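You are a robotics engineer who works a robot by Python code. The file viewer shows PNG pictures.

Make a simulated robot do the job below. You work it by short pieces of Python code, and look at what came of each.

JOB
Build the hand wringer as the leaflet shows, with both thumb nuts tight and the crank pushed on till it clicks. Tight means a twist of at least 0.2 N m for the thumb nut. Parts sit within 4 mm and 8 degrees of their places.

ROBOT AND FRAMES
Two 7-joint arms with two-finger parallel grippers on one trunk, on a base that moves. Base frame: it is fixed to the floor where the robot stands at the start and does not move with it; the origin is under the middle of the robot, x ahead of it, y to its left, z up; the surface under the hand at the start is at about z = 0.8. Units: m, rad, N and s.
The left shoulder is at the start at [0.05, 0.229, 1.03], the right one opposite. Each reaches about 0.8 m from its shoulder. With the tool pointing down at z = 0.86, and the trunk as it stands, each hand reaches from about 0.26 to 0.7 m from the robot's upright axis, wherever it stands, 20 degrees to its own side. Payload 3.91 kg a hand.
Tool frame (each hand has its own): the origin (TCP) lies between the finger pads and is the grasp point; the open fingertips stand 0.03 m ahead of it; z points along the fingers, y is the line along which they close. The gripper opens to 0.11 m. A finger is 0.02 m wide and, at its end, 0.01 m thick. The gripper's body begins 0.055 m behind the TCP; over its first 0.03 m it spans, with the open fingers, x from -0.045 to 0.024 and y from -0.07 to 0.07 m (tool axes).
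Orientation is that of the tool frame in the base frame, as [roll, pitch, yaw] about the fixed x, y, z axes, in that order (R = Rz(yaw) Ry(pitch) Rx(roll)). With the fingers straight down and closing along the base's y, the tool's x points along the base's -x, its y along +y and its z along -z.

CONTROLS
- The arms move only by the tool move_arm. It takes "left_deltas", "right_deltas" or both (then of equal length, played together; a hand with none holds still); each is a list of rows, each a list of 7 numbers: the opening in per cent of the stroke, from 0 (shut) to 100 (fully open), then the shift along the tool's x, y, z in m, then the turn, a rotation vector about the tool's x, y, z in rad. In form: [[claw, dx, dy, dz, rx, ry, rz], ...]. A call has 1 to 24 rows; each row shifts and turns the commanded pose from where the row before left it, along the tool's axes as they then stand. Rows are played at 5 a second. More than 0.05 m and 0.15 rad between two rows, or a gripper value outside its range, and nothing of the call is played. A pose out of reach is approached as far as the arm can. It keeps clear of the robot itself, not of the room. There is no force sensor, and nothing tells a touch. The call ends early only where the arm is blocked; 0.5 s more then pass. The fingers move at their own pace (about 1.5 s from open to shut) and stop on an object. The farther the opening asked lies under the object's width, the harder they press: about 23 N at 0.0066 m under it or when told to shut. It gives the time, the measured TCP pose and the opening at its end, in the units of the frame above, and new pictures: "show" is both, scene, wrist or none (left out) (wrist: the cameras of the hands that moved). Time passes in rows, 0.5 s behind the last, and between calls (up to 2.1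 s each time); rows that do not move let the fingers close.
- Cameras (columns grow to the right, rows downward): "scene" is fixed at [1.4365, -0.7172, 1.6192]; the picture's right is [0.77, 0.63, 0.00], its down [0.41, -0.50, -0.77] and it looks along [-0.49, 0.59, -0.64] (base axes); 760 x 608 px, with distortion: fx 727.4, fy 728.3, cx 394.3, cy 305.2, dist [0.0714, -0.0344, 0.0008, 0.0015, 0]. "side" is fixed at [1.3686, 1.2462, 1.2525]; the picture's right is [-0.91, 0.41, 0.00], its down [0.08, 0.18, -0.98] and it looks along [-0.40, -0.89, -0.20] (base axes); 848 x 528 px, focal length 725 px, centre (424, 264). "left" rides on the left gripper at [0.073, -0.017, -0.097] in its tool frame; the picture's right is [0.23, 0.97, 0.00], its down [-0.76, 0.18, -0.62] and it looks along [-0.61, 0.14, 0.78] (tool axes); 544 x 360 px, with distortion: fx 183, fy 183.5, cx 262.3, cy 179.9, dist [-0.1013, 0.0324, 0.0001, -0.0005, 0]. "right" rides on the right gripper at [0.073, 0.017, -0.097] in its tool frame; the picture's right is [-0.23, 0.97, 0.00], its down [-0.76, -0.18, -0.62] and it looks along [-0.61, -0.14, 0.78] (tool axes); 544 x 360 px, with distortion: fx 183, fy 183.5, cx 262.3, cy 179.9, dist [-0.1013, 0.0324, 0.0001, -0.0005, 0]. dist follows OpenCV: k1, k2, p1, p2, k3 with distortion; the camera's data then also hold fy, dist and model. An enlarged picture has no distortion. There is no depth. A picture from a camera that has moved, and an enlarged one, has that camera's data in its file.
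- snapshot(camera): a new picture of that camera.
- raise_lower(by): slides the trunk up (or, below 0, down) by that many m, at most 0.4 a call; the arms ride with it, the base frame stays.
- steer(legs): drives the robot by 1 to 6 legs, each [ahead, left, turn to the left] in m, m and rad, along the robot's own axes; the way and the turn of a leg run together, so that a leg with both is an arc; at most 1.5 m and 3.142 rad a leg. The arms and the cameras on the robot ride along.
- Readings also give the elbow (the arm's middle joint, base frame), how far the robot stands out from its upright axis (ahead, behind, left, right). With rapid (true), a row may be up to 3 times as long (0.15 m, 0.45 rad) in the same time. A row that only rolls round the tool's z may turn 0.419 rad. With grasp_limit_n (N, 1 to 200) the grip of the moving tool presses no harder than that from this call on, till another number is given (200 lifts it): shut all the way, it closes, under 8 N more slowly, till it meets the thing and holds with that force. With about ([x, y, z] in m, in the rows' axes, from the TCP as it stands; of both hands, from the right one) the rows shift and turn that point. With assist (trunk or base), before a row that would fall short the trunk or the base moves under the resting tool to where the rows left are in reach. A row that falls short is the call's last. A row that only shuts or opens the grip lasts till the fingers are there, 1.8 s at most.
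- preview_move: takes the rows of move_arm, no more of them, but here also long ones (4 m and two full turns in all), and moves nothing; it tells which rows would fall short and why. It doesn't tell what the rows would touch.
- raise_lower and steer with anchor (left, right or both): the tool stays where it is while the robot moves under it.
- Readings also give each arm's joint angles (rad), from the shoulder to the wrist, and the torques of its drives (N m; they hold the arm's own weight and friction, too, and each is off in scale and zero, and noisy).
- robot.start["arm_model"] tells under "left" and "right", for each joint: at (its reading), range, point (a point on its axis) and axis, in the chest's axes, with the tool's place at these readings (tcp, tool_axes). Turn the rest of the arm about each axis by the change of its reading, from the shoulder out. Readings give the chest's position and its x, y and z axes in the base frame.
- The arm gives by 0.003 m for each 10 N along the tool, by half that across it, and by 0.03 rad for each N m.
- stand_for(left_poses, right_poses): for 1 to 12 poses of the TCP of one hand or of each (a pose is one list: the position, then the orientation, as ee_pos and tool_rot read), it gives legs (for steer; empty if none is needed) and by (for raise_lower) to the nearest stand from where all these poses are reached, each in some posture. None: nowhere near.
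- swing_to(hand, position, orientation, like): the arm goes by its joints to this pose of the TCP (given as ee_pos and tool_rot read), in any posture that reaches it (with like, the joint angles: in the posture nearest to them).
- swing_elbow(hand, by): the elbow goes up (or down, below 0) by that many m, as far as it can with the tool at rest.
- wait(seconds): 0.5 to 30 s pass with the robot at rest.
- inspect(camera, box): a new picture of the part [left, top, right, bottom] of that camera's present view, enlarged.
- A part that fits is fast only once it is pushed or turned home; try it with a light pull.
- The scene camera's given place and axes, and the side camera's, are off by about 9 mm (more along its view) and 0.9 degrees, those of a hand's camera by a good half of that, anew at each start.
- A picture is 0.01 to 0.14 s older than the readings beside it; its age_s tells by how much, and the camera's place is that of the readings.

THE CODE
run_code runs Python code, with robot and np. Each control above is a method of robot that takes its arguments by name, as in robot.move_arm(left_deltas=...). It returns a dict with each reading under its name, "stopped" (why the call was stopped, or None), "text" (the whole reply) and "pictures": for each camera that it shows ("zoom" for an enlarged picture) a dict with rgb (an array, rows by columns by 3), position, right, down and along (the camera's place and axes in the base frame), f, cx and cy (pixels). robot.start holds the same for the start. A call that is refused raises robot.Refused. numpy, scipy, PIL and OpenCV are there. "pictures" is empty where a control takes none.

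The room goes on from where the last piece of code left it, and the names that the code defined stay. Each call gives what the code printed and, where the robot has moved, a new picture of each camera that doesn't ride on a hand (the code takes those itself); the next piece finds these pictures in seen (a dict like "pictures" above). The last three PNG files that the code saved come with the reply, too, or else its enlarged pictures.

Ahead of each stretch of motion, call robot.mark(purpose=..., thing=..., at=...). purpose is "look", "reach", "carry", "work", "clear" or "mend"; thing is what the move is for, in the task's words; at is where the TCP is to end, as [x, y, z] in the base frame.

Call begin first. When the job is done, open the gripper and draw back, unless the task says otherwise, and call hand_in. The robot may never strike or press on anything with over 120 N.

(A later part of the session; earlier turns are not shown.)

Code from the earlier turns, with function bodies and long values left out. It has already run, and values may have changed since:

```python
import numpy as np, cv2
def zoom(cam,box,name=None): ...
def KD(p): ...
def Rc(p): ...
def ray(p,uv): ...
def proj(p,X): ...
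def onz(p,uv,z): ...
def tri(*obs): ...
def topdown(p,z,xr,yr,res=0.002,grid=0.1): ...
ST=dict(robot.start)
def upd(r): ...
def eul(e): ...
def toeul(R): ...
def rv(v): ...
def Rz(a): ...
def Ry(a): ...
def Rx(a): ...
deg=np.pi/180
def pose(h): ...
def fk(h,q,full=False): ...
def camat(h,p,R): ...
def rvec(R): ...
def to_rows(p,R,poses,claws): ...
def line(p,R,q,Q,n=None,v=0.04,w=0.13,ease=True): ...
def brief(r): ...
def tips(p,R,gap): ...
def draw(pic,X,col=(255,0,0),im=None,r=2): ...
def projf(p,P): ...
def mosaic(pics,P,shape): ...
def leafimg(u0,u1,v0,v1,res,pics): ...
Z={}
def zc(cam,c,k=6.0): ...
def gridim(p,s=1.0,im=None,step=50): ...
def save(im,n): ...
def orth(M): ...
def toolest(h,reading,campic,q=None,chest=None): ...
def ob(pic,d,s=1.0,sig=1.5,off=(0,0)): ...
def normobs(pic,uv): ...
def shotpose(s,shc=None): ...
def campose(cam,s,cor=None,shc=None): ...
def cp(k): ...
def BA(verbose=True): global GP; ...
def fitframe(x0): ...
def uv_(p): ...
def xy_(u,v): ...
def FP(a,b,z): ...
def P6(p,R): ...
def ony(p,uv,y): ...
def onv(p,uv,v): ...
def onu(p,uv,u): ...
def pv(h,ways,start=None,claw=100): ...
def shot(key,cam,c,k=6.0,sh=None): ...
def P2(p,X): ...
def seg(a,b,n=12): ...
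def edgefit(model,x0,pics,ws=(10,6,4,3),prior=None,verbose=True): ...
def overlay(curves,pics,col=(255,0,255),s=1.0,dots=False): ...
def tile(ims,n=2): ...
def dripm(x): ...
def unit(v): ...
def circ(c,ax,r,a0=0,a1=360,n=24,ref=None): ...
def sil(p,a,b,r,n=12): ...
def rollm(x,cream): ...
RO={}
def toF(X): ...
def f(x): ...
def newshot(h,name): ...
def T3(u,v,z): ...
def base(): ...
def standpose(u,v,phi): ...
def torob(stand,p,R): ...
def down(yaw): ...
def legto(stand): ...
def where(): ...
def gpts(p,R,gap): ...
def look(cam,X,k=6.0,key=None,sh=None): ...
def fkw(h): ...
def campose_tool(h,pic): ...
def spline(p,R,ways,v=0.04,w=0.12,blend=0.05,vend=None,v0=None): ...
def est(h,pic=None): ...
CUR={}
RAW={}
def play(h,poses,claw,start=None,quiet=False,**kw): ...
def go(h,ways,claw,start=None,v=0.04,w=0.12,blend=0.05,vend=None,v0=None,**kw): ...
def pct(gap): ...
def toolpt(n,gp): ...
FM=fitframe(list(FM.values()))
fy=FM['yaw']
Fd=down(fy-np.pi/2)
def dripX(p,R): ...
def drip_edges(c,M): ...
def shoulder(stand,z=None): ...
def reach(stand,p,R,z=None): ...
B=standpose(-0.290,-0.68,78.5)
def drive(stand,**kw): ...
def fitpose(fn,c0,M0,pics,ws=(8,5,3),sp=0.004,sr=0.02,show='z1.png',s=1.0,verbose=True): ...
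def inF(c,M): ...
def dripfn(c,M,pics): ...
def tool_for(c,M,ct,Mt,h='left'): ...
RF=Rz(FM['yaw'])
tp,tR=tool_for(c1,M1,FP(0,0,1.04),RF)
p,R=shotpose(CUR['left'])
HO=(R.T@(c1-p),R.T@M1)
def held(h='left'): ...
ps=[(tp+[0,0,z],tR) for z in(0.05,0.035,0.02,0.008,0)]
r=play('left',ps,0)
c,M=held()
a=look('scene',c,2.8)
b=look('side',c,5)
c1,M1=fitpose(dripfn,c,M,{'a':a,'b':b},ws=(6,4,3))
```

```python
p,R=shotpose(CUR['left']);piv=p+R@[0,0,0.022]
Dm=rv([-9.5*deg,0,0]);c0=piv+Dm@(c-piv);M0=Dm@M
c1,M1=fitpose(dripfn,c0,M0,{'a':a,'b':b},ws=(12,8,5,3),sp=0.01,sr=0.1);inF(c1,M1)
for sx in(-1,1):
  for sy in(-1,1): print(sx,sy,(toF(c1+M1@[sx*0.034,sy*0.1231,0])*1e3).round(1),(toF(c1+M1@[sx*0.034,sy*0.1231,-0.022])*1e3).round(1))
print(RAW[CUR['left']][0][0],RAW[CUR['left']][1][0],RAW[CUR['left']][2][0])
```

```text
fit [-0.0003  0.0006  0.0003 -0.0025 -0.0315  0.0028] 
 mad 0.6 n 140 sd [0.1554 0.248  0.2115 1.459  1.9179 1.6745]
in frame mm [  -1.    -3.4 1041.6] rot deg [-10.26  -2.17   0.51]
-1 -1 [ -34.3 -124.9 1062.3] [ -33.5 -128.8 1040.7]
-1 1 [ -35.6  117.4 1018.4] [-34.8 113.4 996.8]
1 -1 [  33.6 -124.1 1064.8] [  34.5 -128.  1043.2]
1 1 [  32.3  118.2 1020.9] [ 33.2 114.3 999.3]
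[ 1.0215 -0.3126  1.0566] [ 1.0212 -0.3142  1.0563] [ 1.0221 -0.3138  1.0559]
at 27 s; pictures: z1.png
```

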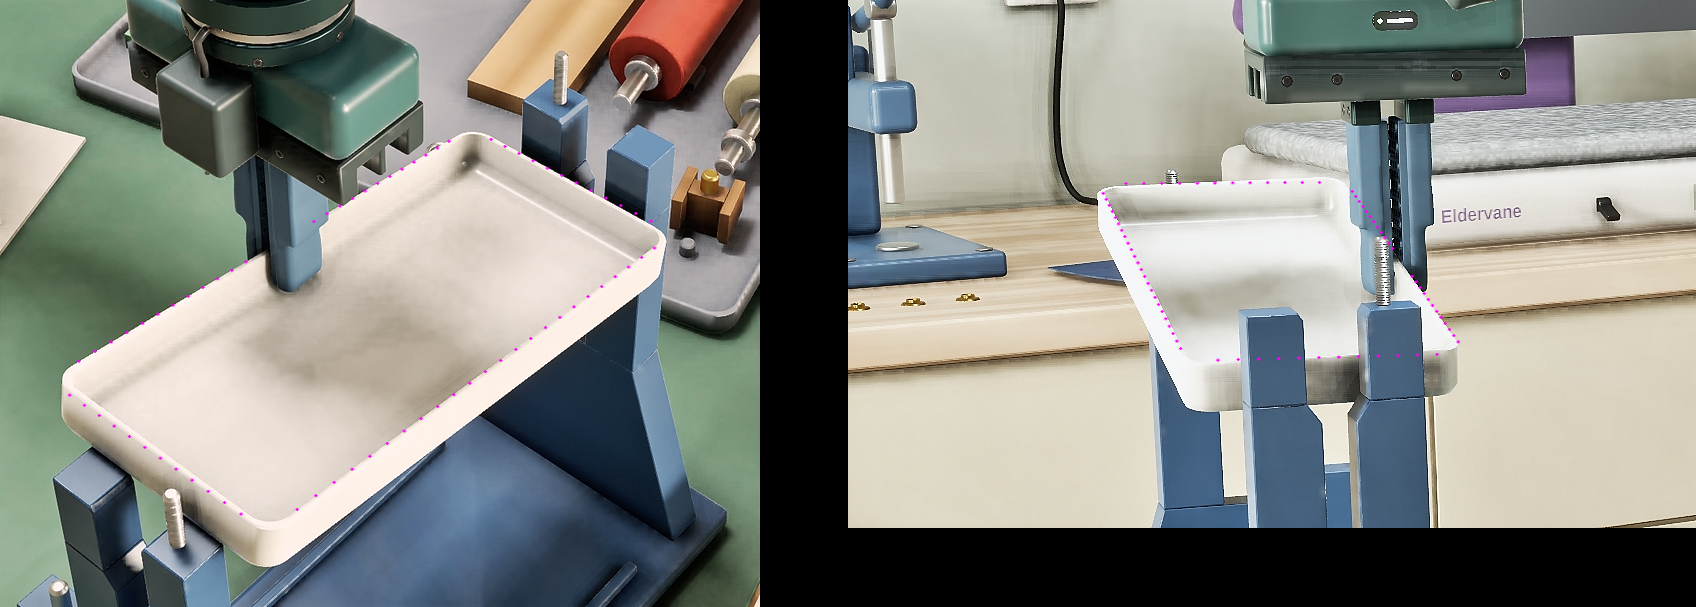

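```python
robot.mark(purpose='mend',thing='drip tray',at=FP(-0.054,0.001,1.057).tolist())
p,R=shotpose(CUR['left']);HO=(R.T@(c1-p),R.T@M1)
r=play('left',[(p+[0,0.002,0.002],R),(p+[0,0.004,0.002],R)],0)
r=upd(robot.wait(seconds=0.5));p,R=est('left');print('after wait',p,rvec(R@Fd.T)/deg,r['left_joint angles'],r['clock'])
c,M=held();inF(c,M)
a=look('scene',c,2.8);b=look('side',c,5)
c1,M1=fitpose(dripfn,c,M,{'a':a,'b':b},ws=(12,8,5,3),sp=0.004,sr=0.05);inF(c1,M1)
def ext(c1,M1):
    P=np.array([toF(c1+M1@[sx*0.045,sy*0.1231,z]) for sx in(-1,1) for sy in(-1,1) for z in(0,-0.022)]);print('y extent',P[:,1].min(),P[:,1].max(),'zmin',P[:,2].min());return (P[:,1].min()+P[:,1].max())/2
ext(c1,M1)
```

```text
t 27.7 rows 2 p [ 1.0226 -0.3093  1.0573] err mm [ 1.0581  0.1976 -1.0199] rot err deg [ 0.5312  0.1921 -0.1578] gap 0.0026 
 q [0.915, 1.74, -0.937, 0.878, 1.662, -1.63, -1.262] elb [0.7337, -0.2312, 1.2275] tq [2.62, 9.86, 5.28, -1.07, -0.09, -0.03, 0.03]
after wait [ 1.0227 -0.3095  1.0573] [-0.02    0.3322  0.3922] [0.915, 1.74, -0.937, 0.878, 1.662, -1.63, -1.262] 28.2
in frame mm [   0.     0.7 1042.5] rot deg [-9.73 -1.97  0.39]
fit [-0.001   0.0003 -0.0009 -0.0031  0.0047  0.0027] 
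 mad 0.7 n 139 sd [0.1522 0.2409 0.2008 1.4787 1.9682 1.7197]
in frame mm [  -1.     1.  1041.5] rot deg [-9.91 -1.69  0.52]
y extent -0.12459774076563221 0.12273446537858529 zmin 0.997361567171969
at 28 s; pictures: scene, side, z1.png
```

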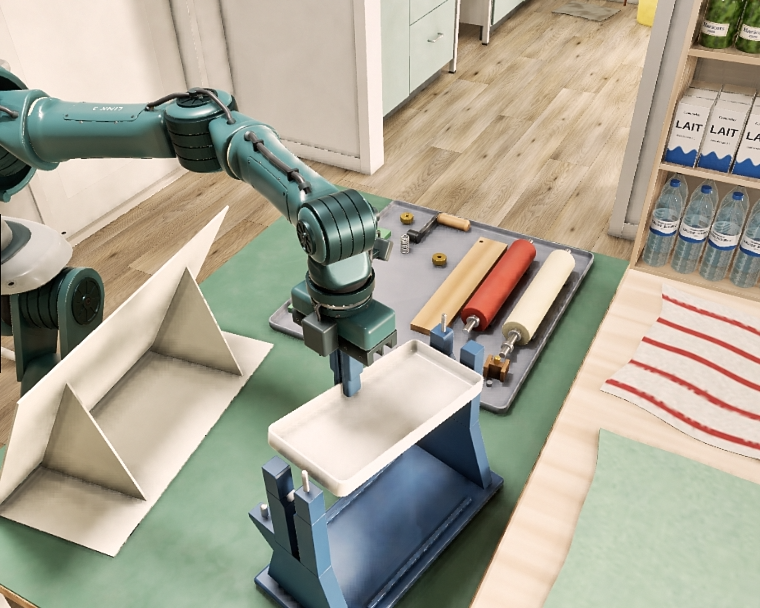

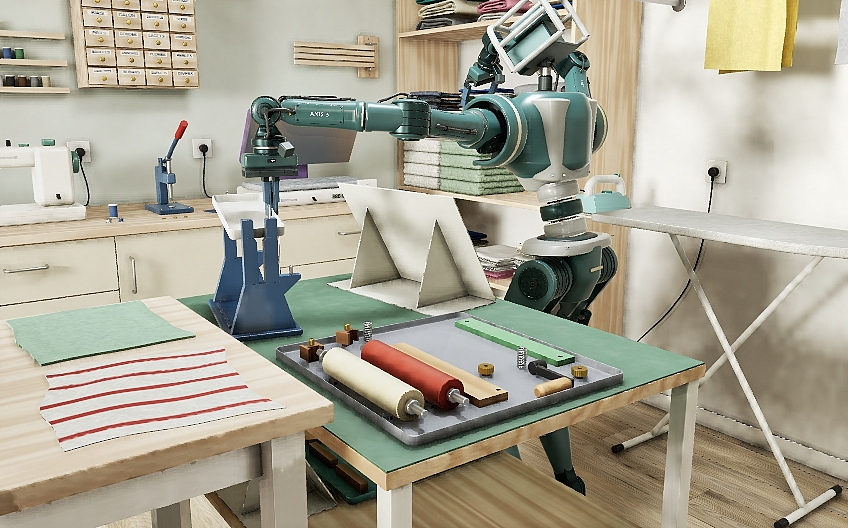

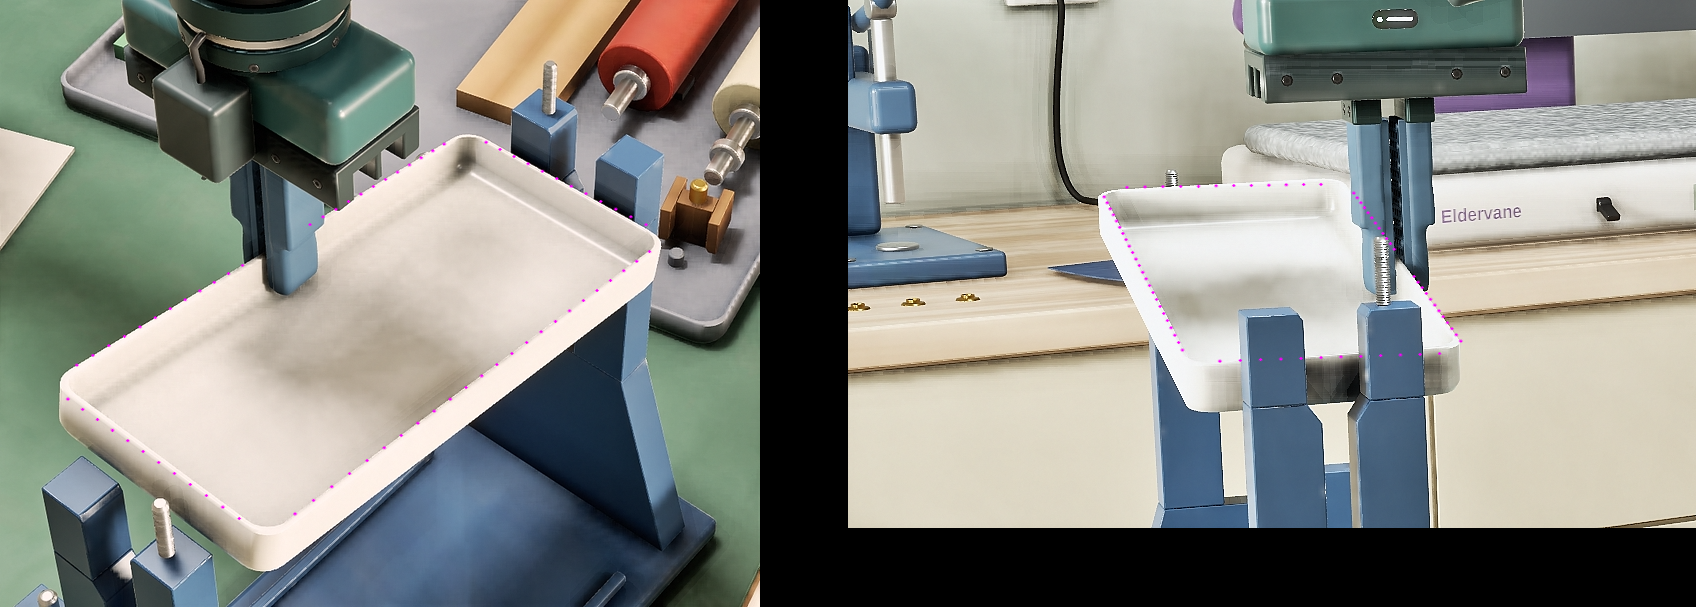

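```python
robot.mark(purpose='carry',thing='drip tray',at=FP(-0.054,-0.003,0.853).tolist())
p,R=shotpose(CUR['left']);HO=(R.T@(c1-p),R.T@M1)
mid1=c1+M1@[0,0,-0.011];E=rvec(RF@M1.T);ps=[]
zs=[1.022,1.008,0.985,0.96,0.935,0.91,0.885,0.865,0.852,0.845]
for i,z in enumerate(zs):
    t=min(max((i-1)/6,0),1);Mt=rv(E*t)@M1;m=toF(mid1);mt=FP(m[0]*(1-t),m[1]*(1-t),z)
    ps.append(tool_for(c1,M1,mt-Mt@[0,0,-0.011],Mt))
print(reach(base(),*ps[-1]))
r=play('left',ps,0)
c,M=held();inF(c,M)
a=look('scene',c,3.2);b=look('side',c,5)
c1,M1=fitpose(dripfn,c,M,{'a':a},ws=(8,5,3),sp=[0.003,0.003,0.0005],sr=[0.01,0.005,0.02]);inF(c1,M1);ext(c1,M1)
save(b['rgb'],'z2.png')
```

```text
0.586
t 30.6 rows 10 p [ 1.0226 -0.3112  0.8721] err mm [-1.4846  1.7475 -0.7047] rot err deg [-0.354  -0.2292 -0.2594] gap 0.0002 
 q [0.73, 1.494, -1.288, 0.719, 1.81, -1.244, -1.258] elb [0.7569, -0.2802, 1.1692] tq [3.69, 12.0, 2.72, -2.24, -0.14, -0.09, 0.1]
in frame mm [ -1.4   1.4 855.5] rot deg [-0.35 -0.24 -0.26]
fit [-0.0006 -0.0011  0.      0.0411  0.0007  0.0028] 
 mad 0.35 n 34 sd [ 0.2956  0.5996  0.4925 16.7989  4.041   7.8206]
in frame mm [ -2.    0.3 855.5] rot deg [ 2.   -0.2  -0.09]
y extent -0.12279835207979413 0.12417398594083866 zmin 0.8290426899840216
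at 31 s; pictures: scene, side, z1.png, z2.png
```

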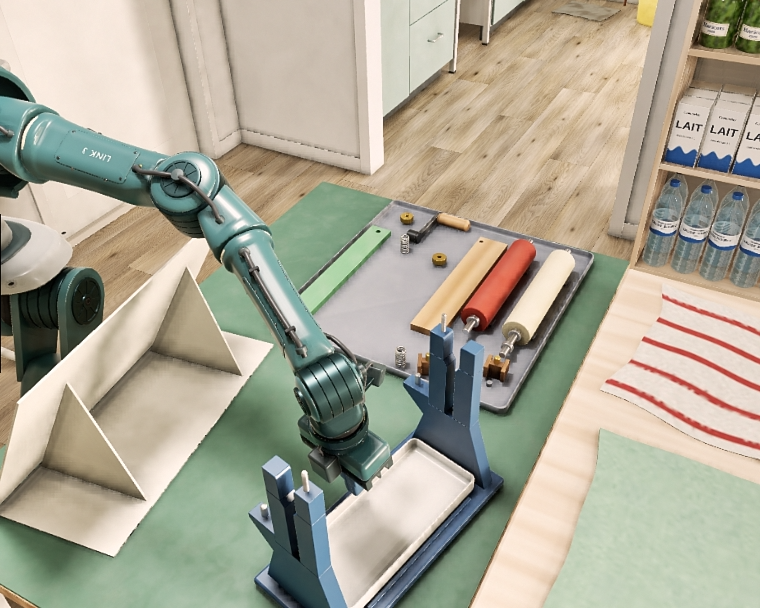

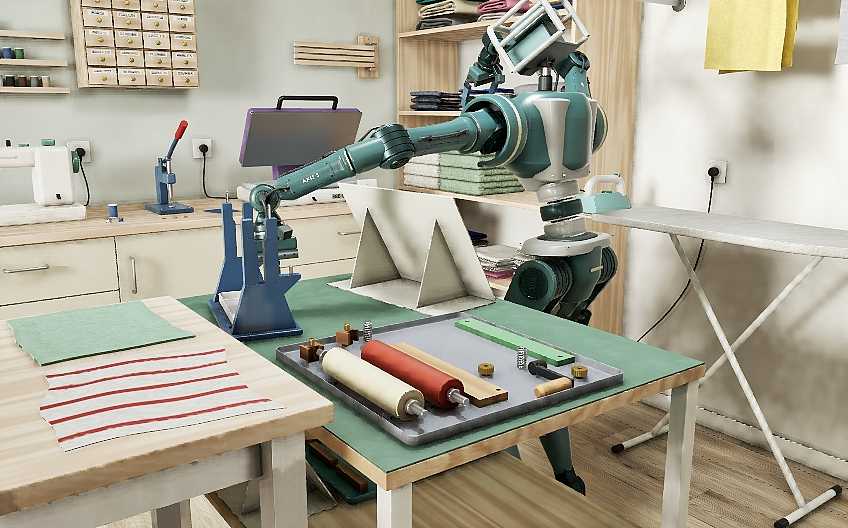

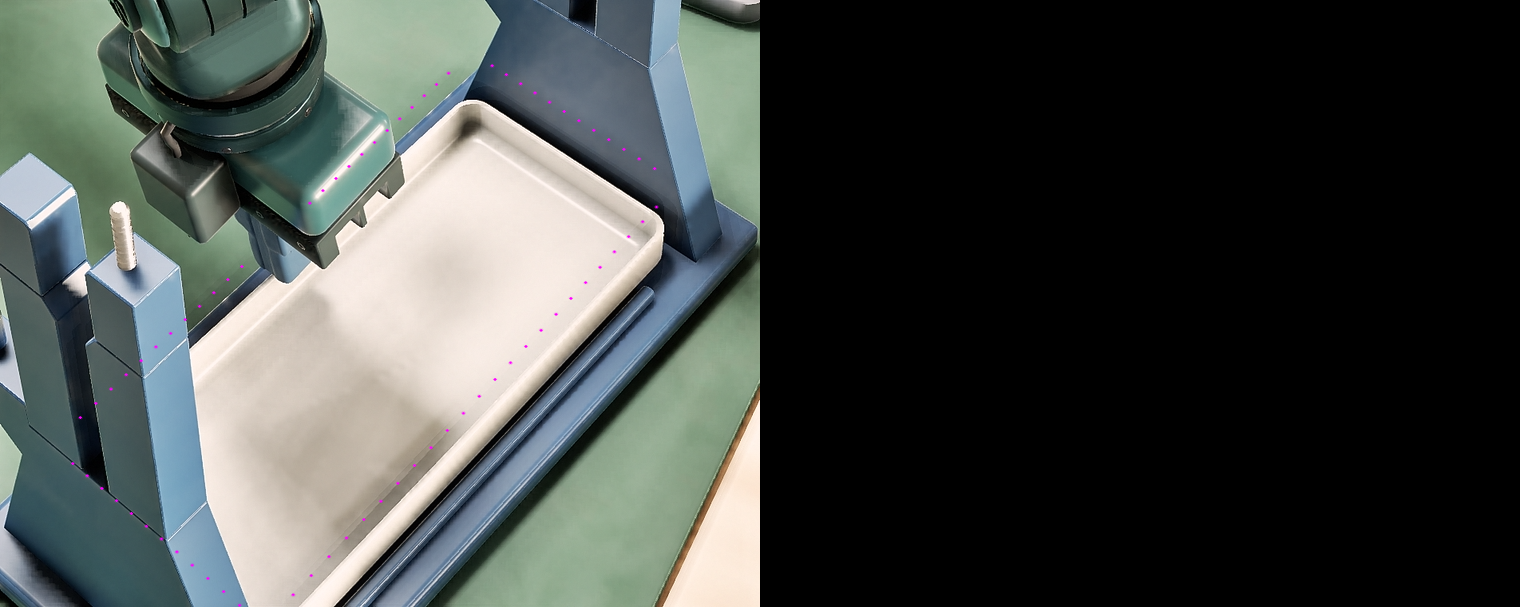

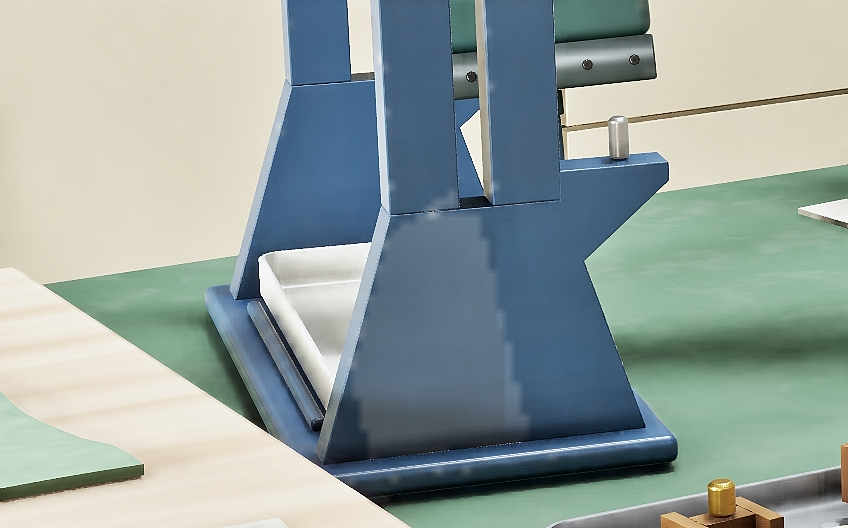

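```python
def dripfn2(c,M,pics):
    w,l=0.0553,0.1231;T=lambda P:np.array(P)@M.T+c;o=[]
    o+=[('a',T(seg([-w,0.055,0],[-w,l-.015,0]))),('a',T(seg([-w,-0.055,0],[-w,-0.025,0],8))),('a',T(seg([w,-0.08,0],[w,l-.015,0],24))),('a',T(seg([-w+.012,l,0],[w-.012,l,0])))]
    o+=[('b',T(seg([0.0,-l,0],[w-.012,-l,0]))),('b',T(seg([w,-l+.015,0],[w,0.03,0])))]
    return o
c1,M1=fitpose(dripfn2,FP(0,0,0.8367),RF,{'a':a,'b':b},ws=(12,8,5,3),sp=0.01,sr=0.1);inF(c1,M1)
def framefn(c,M,pics):
    d=FM;T=lambda P:np.array(P)@M.T+c;L,t,po=d['L'],d['t'],d['po'];o=[]
    for k in pics:
        if k[0]=='s':
            o+=[(k,T(seg([po,L+t,0.92],[po,L+t,1.035]))),(k,T(seg([-po,L-t,0.93],[-po,L-t,1.035]))),(k,T(seg([po,-L+t,0.92],[po,-L+t,1.035]))),(k,T(seg([-po,-L-t,0.94],[-po,-L-t,1.035])))]
            for s in(1,-1): o+=[(k,C) for C in sil(pics[k],T([-s*d['sd'],s*L,1.047]),T([-s*d['sd'],s*L,1.066]),0.003,6)]
    return o
f1=shot('tmp1','scene',(450,358));f2=shot('tmp2','scene',(293,500))
print('frame image shift',[cv2.phaseCorrelate(cv2.cvtColor(Z[a_]['rgb'],cv2.COLOR_RGB2GRAY).astype('f4')[y0:y1,x0:x1],cv2.cvtColor(Z[b_]['rgb'],cv2.COLOR_RGB2GRAY).astype('f4')[y0:y1,x0:x1])[0] for a_,b_,(x0,y0,x1,y1) in[('s1','tmp1',(260,180,560,560)),('s2','tmp2',(100,30,400,400))]])
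nm=CUR['left'];save(gridim(Z[nm+'_full'],2),'z2.png')
```

```text
fit [-0.0001 -0.0092  0.0039  0.0577 -0.0516 -0.0366] 
 mad 0.58 n 84 sd [ 0.559   1.7632  1.1737 13.3011  6.2468  6.5255]
in frame mm [  0.1  -9.2 840.6] rot deg [ 3.31 -2.96 -2.1 ]
frame image shift [(-0.037989019813409186, 0.021448753353325856), (0.014173766920663411, 0.4208842143632978)]
at 31 s; pictures: z1.png, z2.png
```

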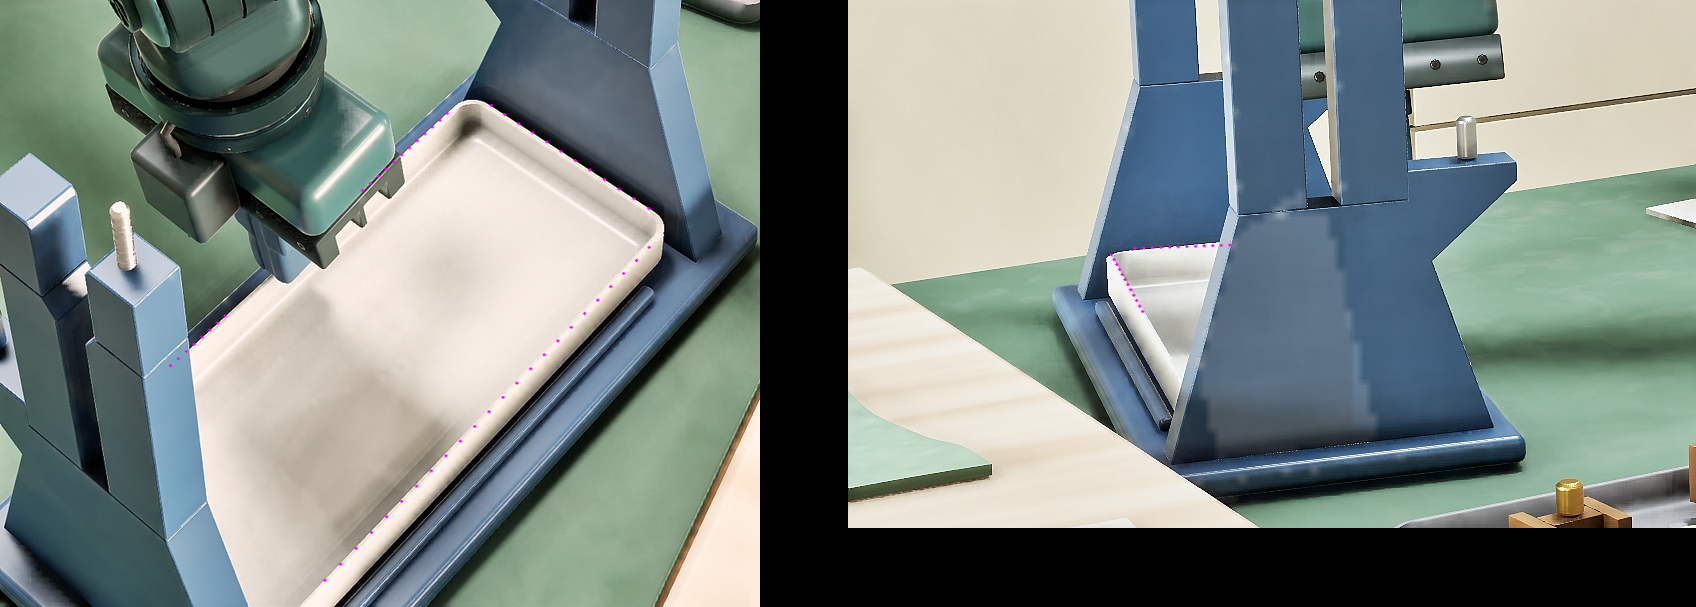

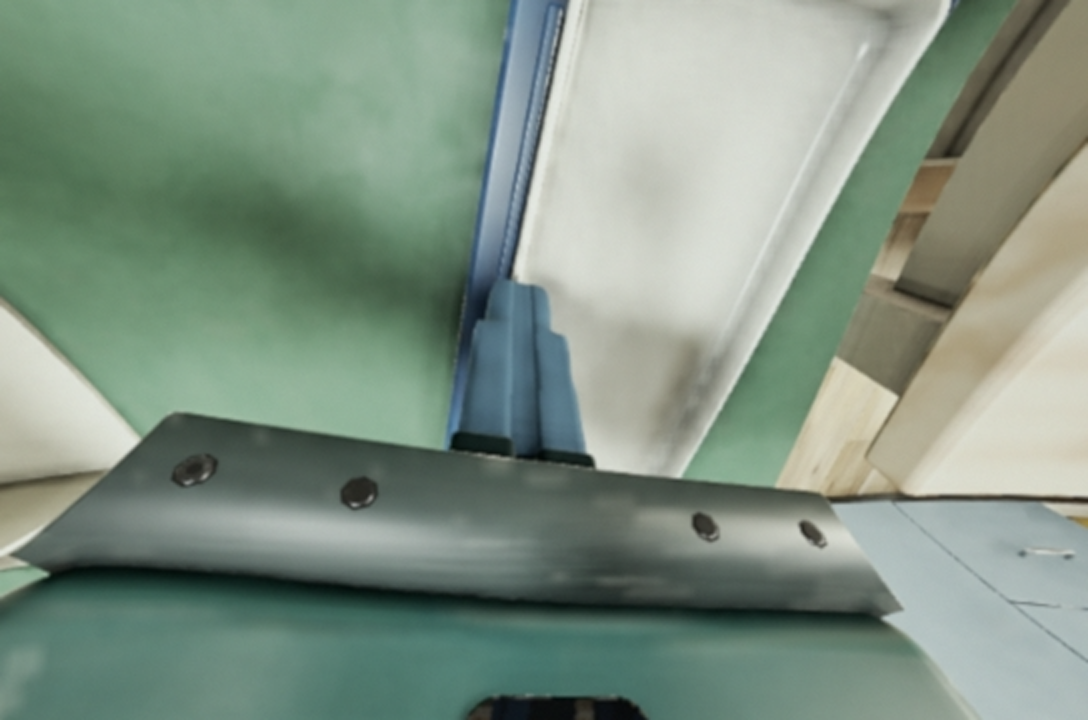

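```python
c0=FP(0,0,0.8367)
a=look('scene',FP(0,0.09,0.83),6);b=look('side',FP(0.04,0,0.83),9);h1=look('left',FP(-0.055,0.05,0.83),3,'tmpA',nm);h2=look('left',FP(0.05,0.07,0.83),3,'tmpB',nm)
pics={'a':a,'b':b,'h1':h1,'h2':h2}
ov=overlay([(None,e) for e in drip_edges(c0,RF)],pics,dots=True)
save(tile([ov['a'],ov['b'],ov['h1'],ov['h2']]),'z1.png')
```

```text
at 31 s; pictures: z1.png
```

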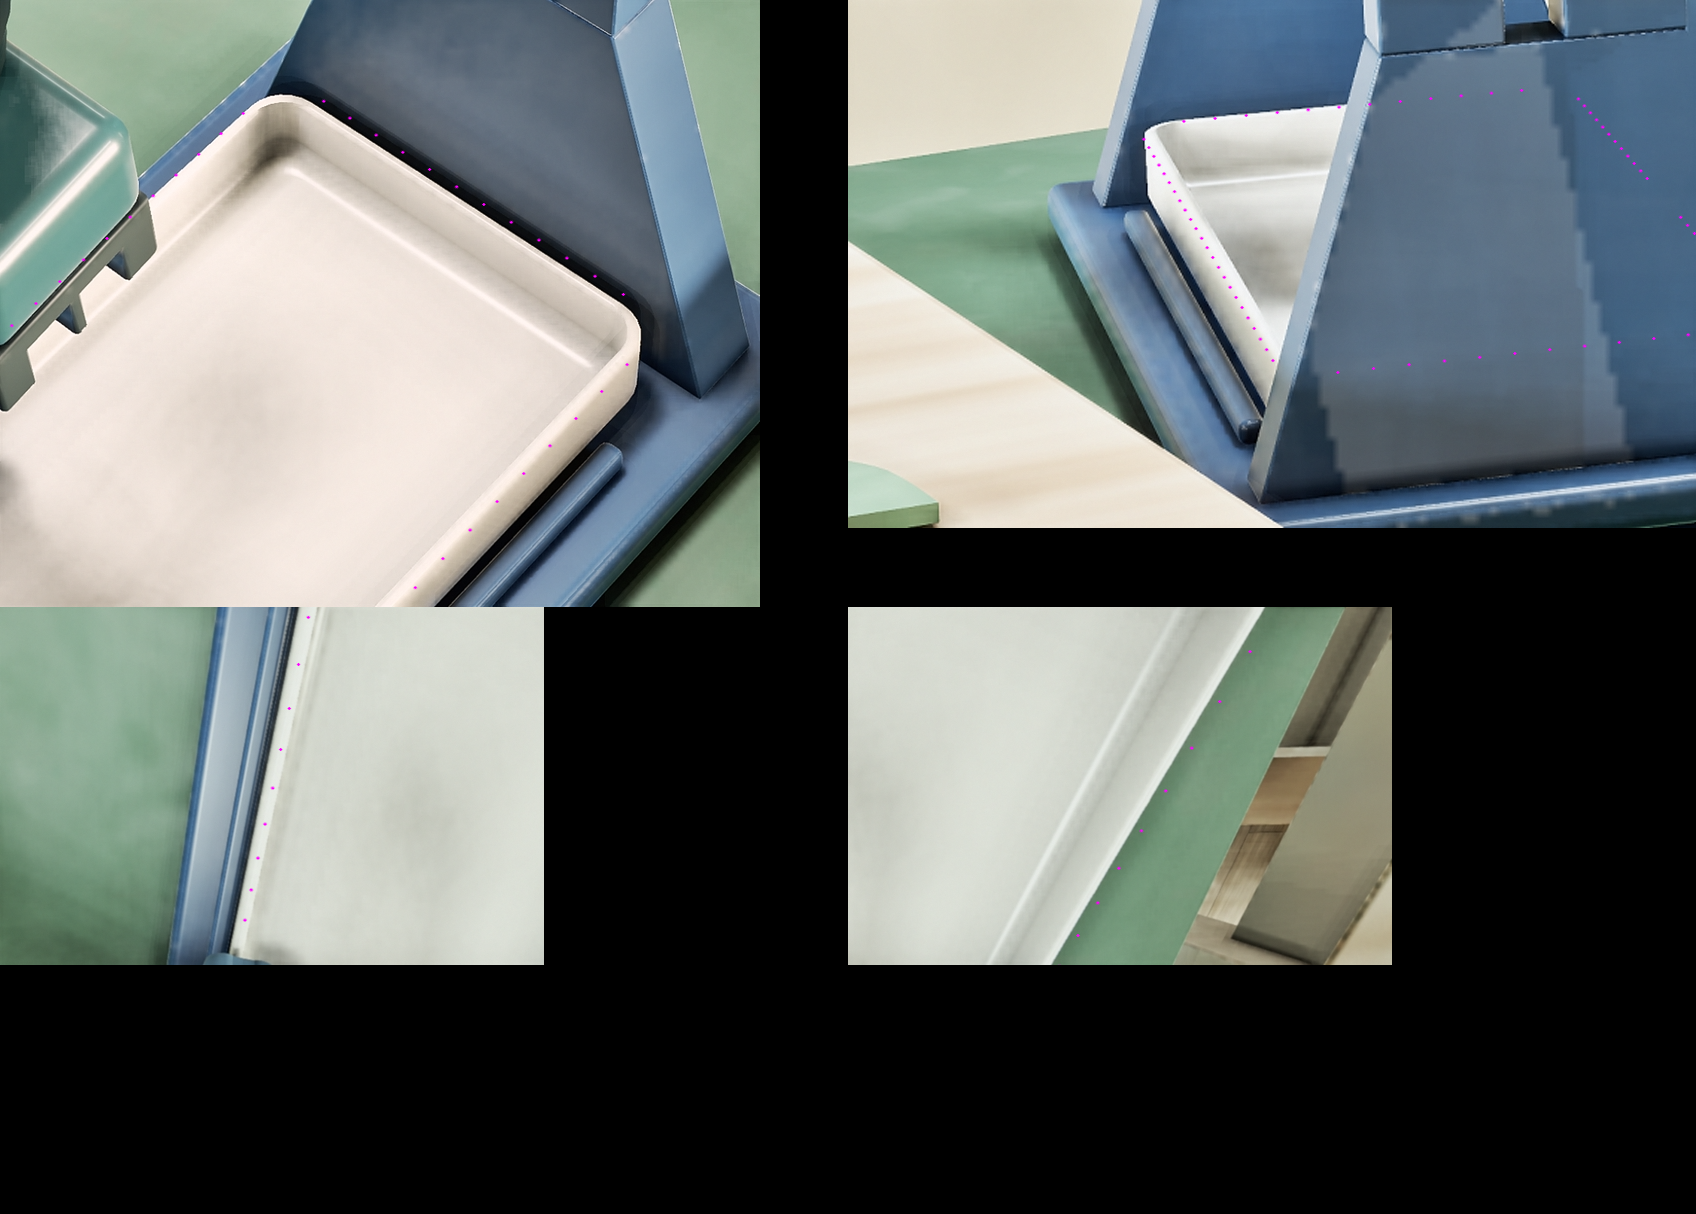

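```python
def dripfn3(c,M,pics):
    w,l=0.0553,0.1231;T=lambda P:np.array(P)@M.T+c;o=[]
    o+=[('a',T(seg([-w,0.075,0],[-w,l-.015,0]))),('a',T(seg([-w+.012,l,0],[w-.012,l,0]))),('a',T(seg([w,0.03,0],[w,l-.015,0])))]
    o+=[('b',T(seg([0.0,-l,0],[w-.012,-l,0]))),('h1',T(seg([-w,0.015,0],[-w,0.09,0],16))),('h2',T(seg([w,0.03,0],[w,0.1,0],16)))]
    return o
c1,M1=fitpose(dripfn3,FP(-0.0017,-0.002,0.8367),RF,pics,ws=(6,4,3),sp=0.005,sr=0.03,show=None);inF(c1,M1)
```

```text
fit [-0.0008  0.0012 -0.0012 -0.0082 -0.0126 -0.0107] 
 mad 0.35 n 82 sd [0.1393 0.117  0.0869 0.8505 2.7024 1.6856]
in frame mm [ -2.5  -0.8 835.5] rot deg [-0.47 -0.72 -0.62]
at 31 s; pictures: none, as the robot has not moved
```

```python
def Rroll(yaw,th): return Rz(yaw)@Ry(-th*deg)@down(-np.pi/2)
TH=20;DL=0.021
rc=RO['cream'];ax=np.array([-np.sin(rc[3]),np.cos(rc[3]),0])
Gc=Rroll(rc[3],TH);gc=rc[:3]-ax*0.004-Gc[:,2]*DL
A=standpose(-0.287,uv_(gc)[1],78)
print(reach(A,gc,Gc),reach(B,FP(0,0,0.92)-Rroll(fy,TH)[:,2]*DL,Rroll(fy,TH)))
hp,hR=torob(A,gc-Gc[:,2]*0.06+[0,0,0.215],Gc);print(toF(hp))
p,R=shotpose(CUR['left'])
print(pv('left',[(p+[0,0,0.1],R),(hp,hR),torob(A,gc-Gc[:,2]*0.06,Gc),torob(A,gc,Gc),torob(A,gc+[0,0,0.05],Gc),(hp,hR),(FP(0,0,0.92)-Rroll(fy,TH)[:,2]*DL,Rroll(fy,TH))]))
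```

```text
0.594 0.555
[-0.0173  0.0609  1.1193]
every row is in reach
at 31 s; pictures: scene, side
```

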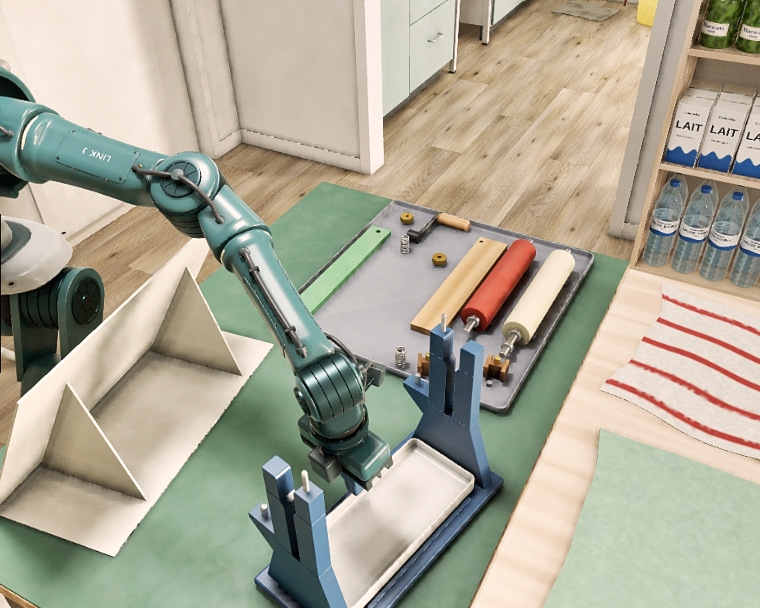

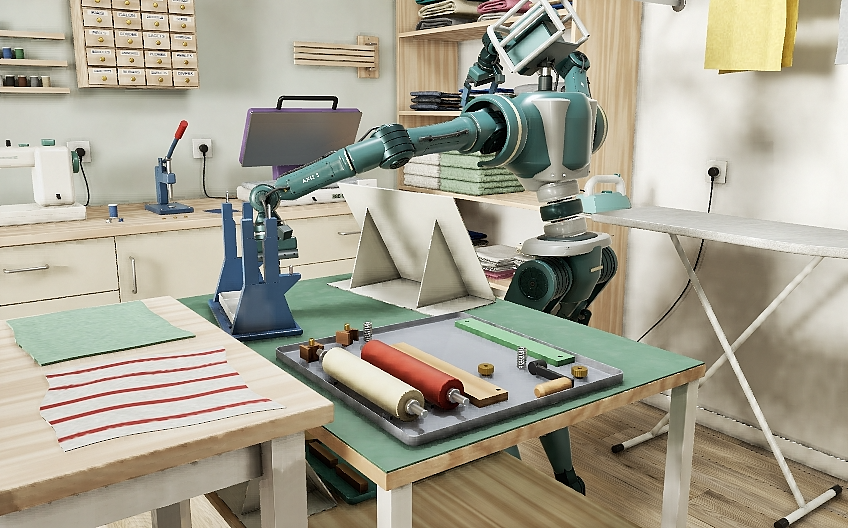

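```python
A=standpose(-0.287,-0.25,78)
hp,hR=torob(A,gc,Gc)
robot.mark(purpose='clear',thing='drip tray',at=FP(-0.03,0,1.125).tolist())
p,R=shotpose(CUR['left'])
ps=spline(p,R,[(p+[0,0,0.05],R),(FP(-0.03,0,1.125),hR)],blend=0.03,v=0.045)
r=play('left',ps,np.linspace(0,pct(0.057),len(ps)))
robot.mark(purpose='reach',thing='cream roller',at=gc.tolist())
r=drive(A)
print(reach(base(),gc,Gc))
r=go('left',[(gc-Gc[:,2]*0.12,Gc),(gc-Gc[:,2]*0.04,Gc)],pct(0.057),blend=0.05,v=0.045,vend=[0.6,0.3])
def fingers(p,R,gap):
    o=[]
    for sy in(1,-1):
        for sx in(1,-1):
            P=np.array([[sx*.01,sy*(gap/2),-0.04],[sx*.01,sy*(gap/2),0.03],[sx*.01,sy*(gap/2+.01),0.03],[sx*.01,sy*(gap/2+.01),0.003],[sx*.01,sy*(gap/2+.0155),0.002],[sx*.01,sy*(gap/2+.0155),-0.04]])
            o.append((None,P@R.T+p))
    return o
p,R=shotpose(CUR['left'])
a=look('scene',gc+[0,0,0.02],6);b=look('side',gc+[0,0,0.02],6)
save(tile(overlay(fingers(p,R,ST['left_finger_gap']),{'a':a,'b':b}).values()),'z1.png')
```

```text
t 32.5 rows 7 p [ 1.0464 -0.3103  1.1248] err mm [ 0.5915 -1.2372 -0.1727] rot err deg [ 0.1244  0.2814 -0.0338] gap 0.0576 
 q [0.949, 1.876, -0.878, 1.133, 1.478, -1.459, -0.908] elb [0.7127, -0.2049, 1.255] tq [1.45, 8.3, 5.16, -1.22, -0.25, 0.09, 0.07]
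steer: None dt 3.0
stand u,v [-0.2908 -0.246 ] phi 77.52 z 1.1994
0.598
t 37.5 rows 8 p [0.9723 0.2051 0.8851] err mm [-0.2426  1.6783 -0.3896] rot err deg [-0.2707  0.0424 -0.0939] gap 0.0576 
 q [1.157, 1.703, -1.962, 0.822, 2.093, -0.726, -1.225] elb [0.6407, 0.1972, 1.1993] tq [0.95, 6.95, 3.07, -3.43, -0.09, 0.24, 0.11]
at 37 s; pictures: scene, side, z1.png
```

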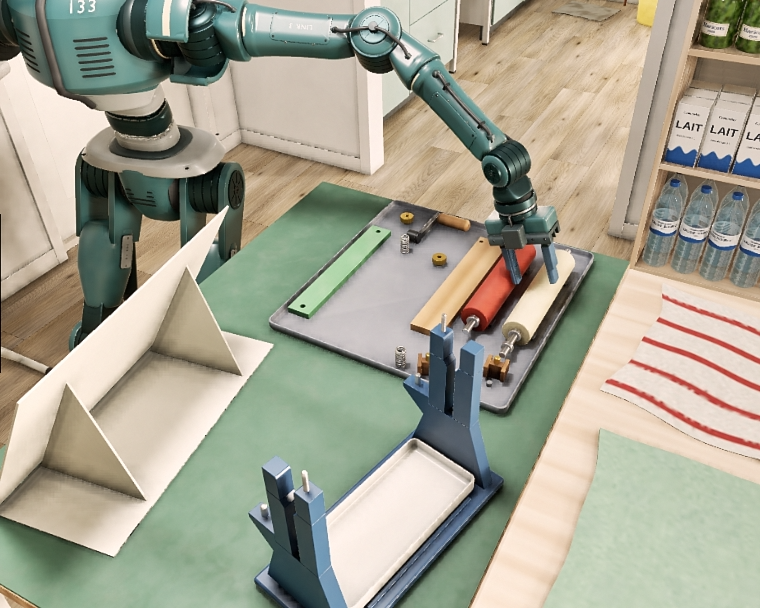

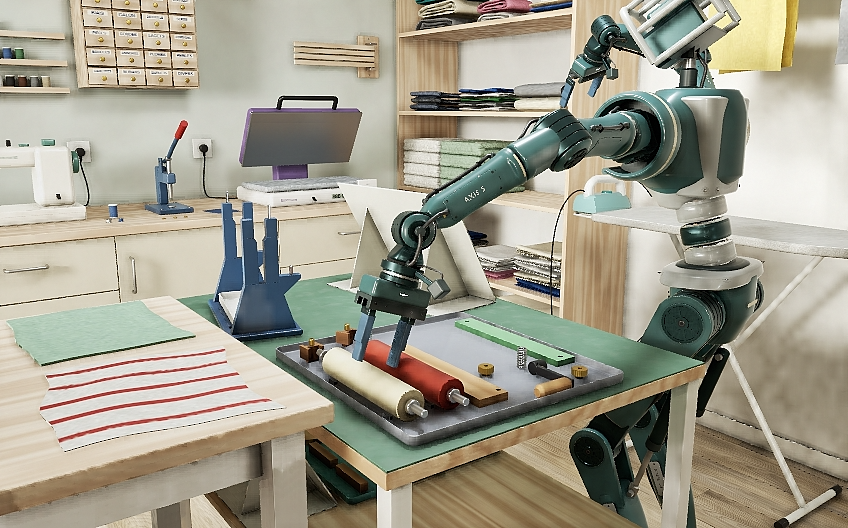

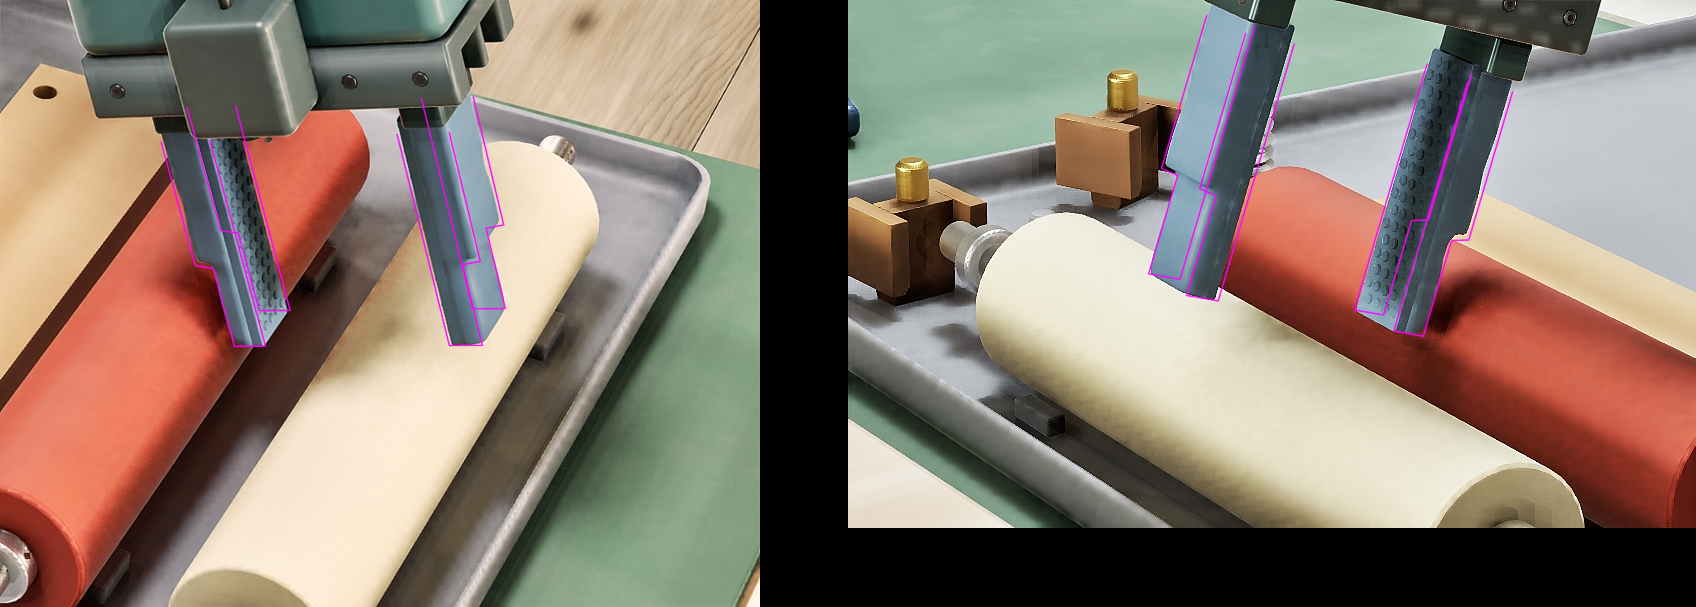

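```python
p,R=shotpose(CUR['left'])
ps=[(gc-Gc[:,2]*d,Gc) for d in(0.03,0.015,0.005,0)]
r=play('left',ps+[ps[-1]],[pct(0.057)]*4+[0])
p,R=shotpose(CUR['left']);pg,Rg=p,R
a=look('scene',gc+[0,0,0.0],6);b=look('side',gc+[0,0,0.0],6)
save(tile(overlay(fingers(p,R,ST['left_finger_gap']),{'a':a,'b':b}).values()),'z1.png')
print(R.T@(rc[:3]-p))
```

```text
t 39.6 rows 5 p [0.9864 0.2056 0.8483] err mm [ 0.3991 -0.3932  0.3344] rot err deg [ 0.3651  0.161  -0.1349] gap 0.0498 
 q [0.991, 1.487, -2.178, 0.541, 2.646, -0.682, -1.487] elb [0.6603, 0.1475, 1.1665] tq [2.83, 10.67, 0.65, -6.1, -0.24, 0.8, 0.14]
[ 0.0043 -0.0004  0.0212]
at 40 s; pictures: scene, side, z1.png
```

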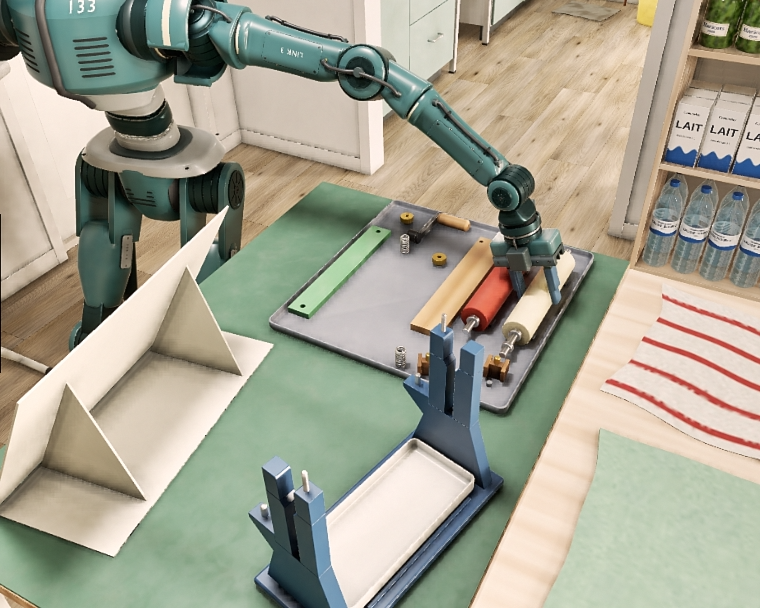

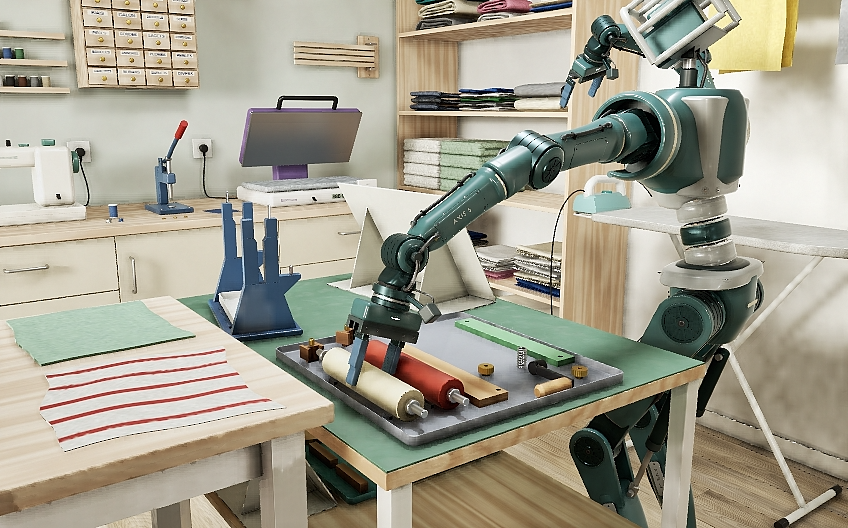

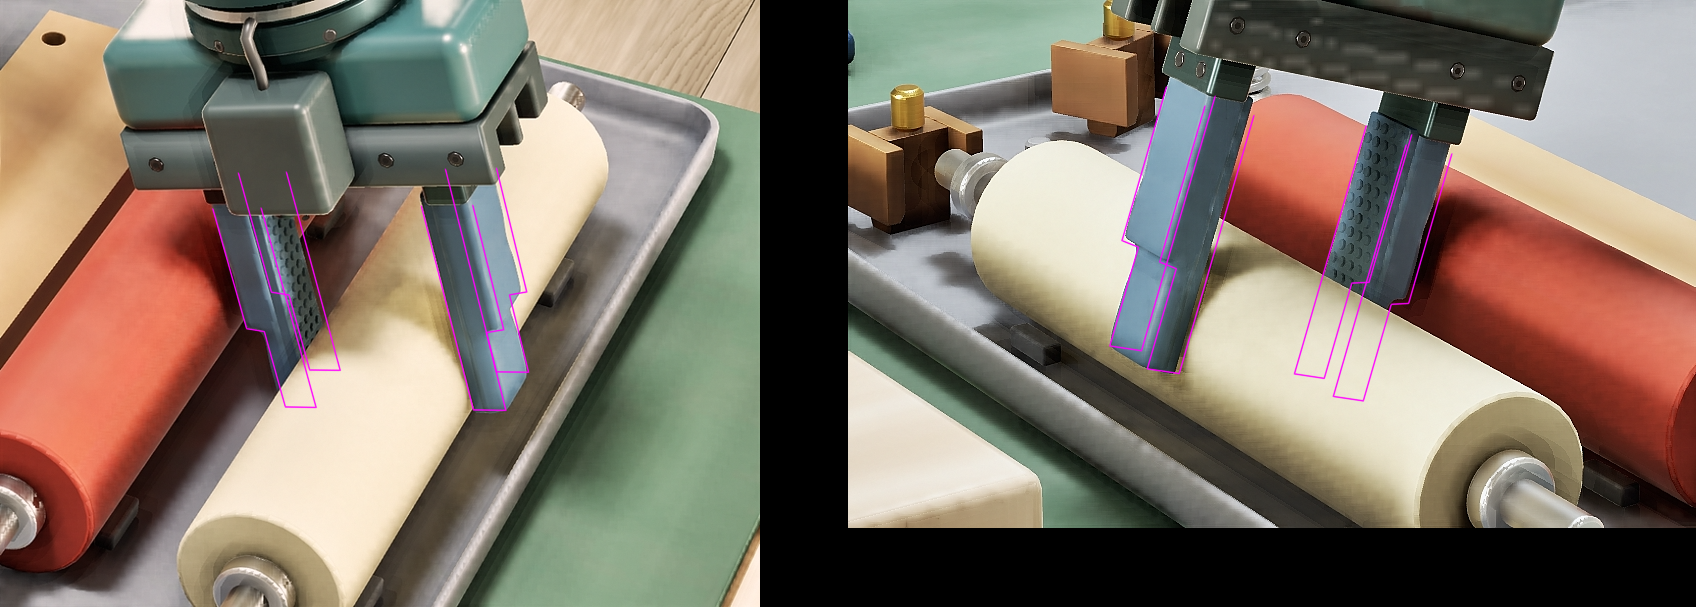

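```python
def rollfn(c,M,pics,eR=0.1754,eL=0.1515):
    ax=M[:,1];o=[]
    for k,p in pics.items():
        sg=1 if (p['position']-c)@ax>0 else -1
        o+=[(k,C) for C in sil(p,c+ax*0.045*sg,c+ax*0.108*sg,0.025,12)]
        o+=[(k,C) for C in sil(p,c-ax*0.06*sg,c-ax*0.108*sg,0.025,8)]
        o+=[(k,circ(c+sg*ax*0.1168,ax,0.0246,n=28)),(k,circ(c+sg*ax*(eL if sg>0 else eR),ax,0.0056,n=12)),(k,circ(c+sg*ax*0.1229,ax,0.0111,n=16))]
    return o
HO=(Rg.T@(rc[:3]-pg),Rg.T@Rz(rc[3]))
robot.mark(purpose='carry',thing='cream roller',at=(FP(0,0,0.92)-Rroll(fy,TH)[:,2]*DL).tolist())
r=play('left',[(pg+[-0.001*i,0,z],Rg) for i,z in enumerate((0.006,0.02,0.04,0.06))],0)
c,M=held()
a=look('scene',c,4);b=look('side',c,4.5)
c1,M1=fitpose(rollfn,c,M,{'a':a,'b':b},ws=(10,6,4,3),sr=[0.04,0.001,0.02])
p,R=shotpose(CUR['left']);print('in tool',R.T@(c1-p),R.T@M1[:,1])
```

```text
t 40.9 rows 4 p [0.9835 0.2045 0.9061] err mm [ 0.1377 -1.0654 -2.1509] rot err deg [-0.3932 -0.1363  0.06  ] gap 0.0498 
 q [1.204, 1.705, -1.902, 0.778, 2.012, -0.81, -1.23] elb [0.6419, 0.1961, 1.201] tq [2.15, 7.22, 4.63, -4.94, -0.13, 0.87, 0.06]
fit [-0.0003  0.0003  0.0009 -0.0018  0.      0.0004] 
 mad 0.26 n 191 sd [0.0707 0.2906 0.0718 1.2961 1.     1.1574]
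in tool [ 0.0047 -0.0003  0.0203] [ 1.     -0.0055  0.0071]
at 41 s; pictures: scene, side, z1.png
```

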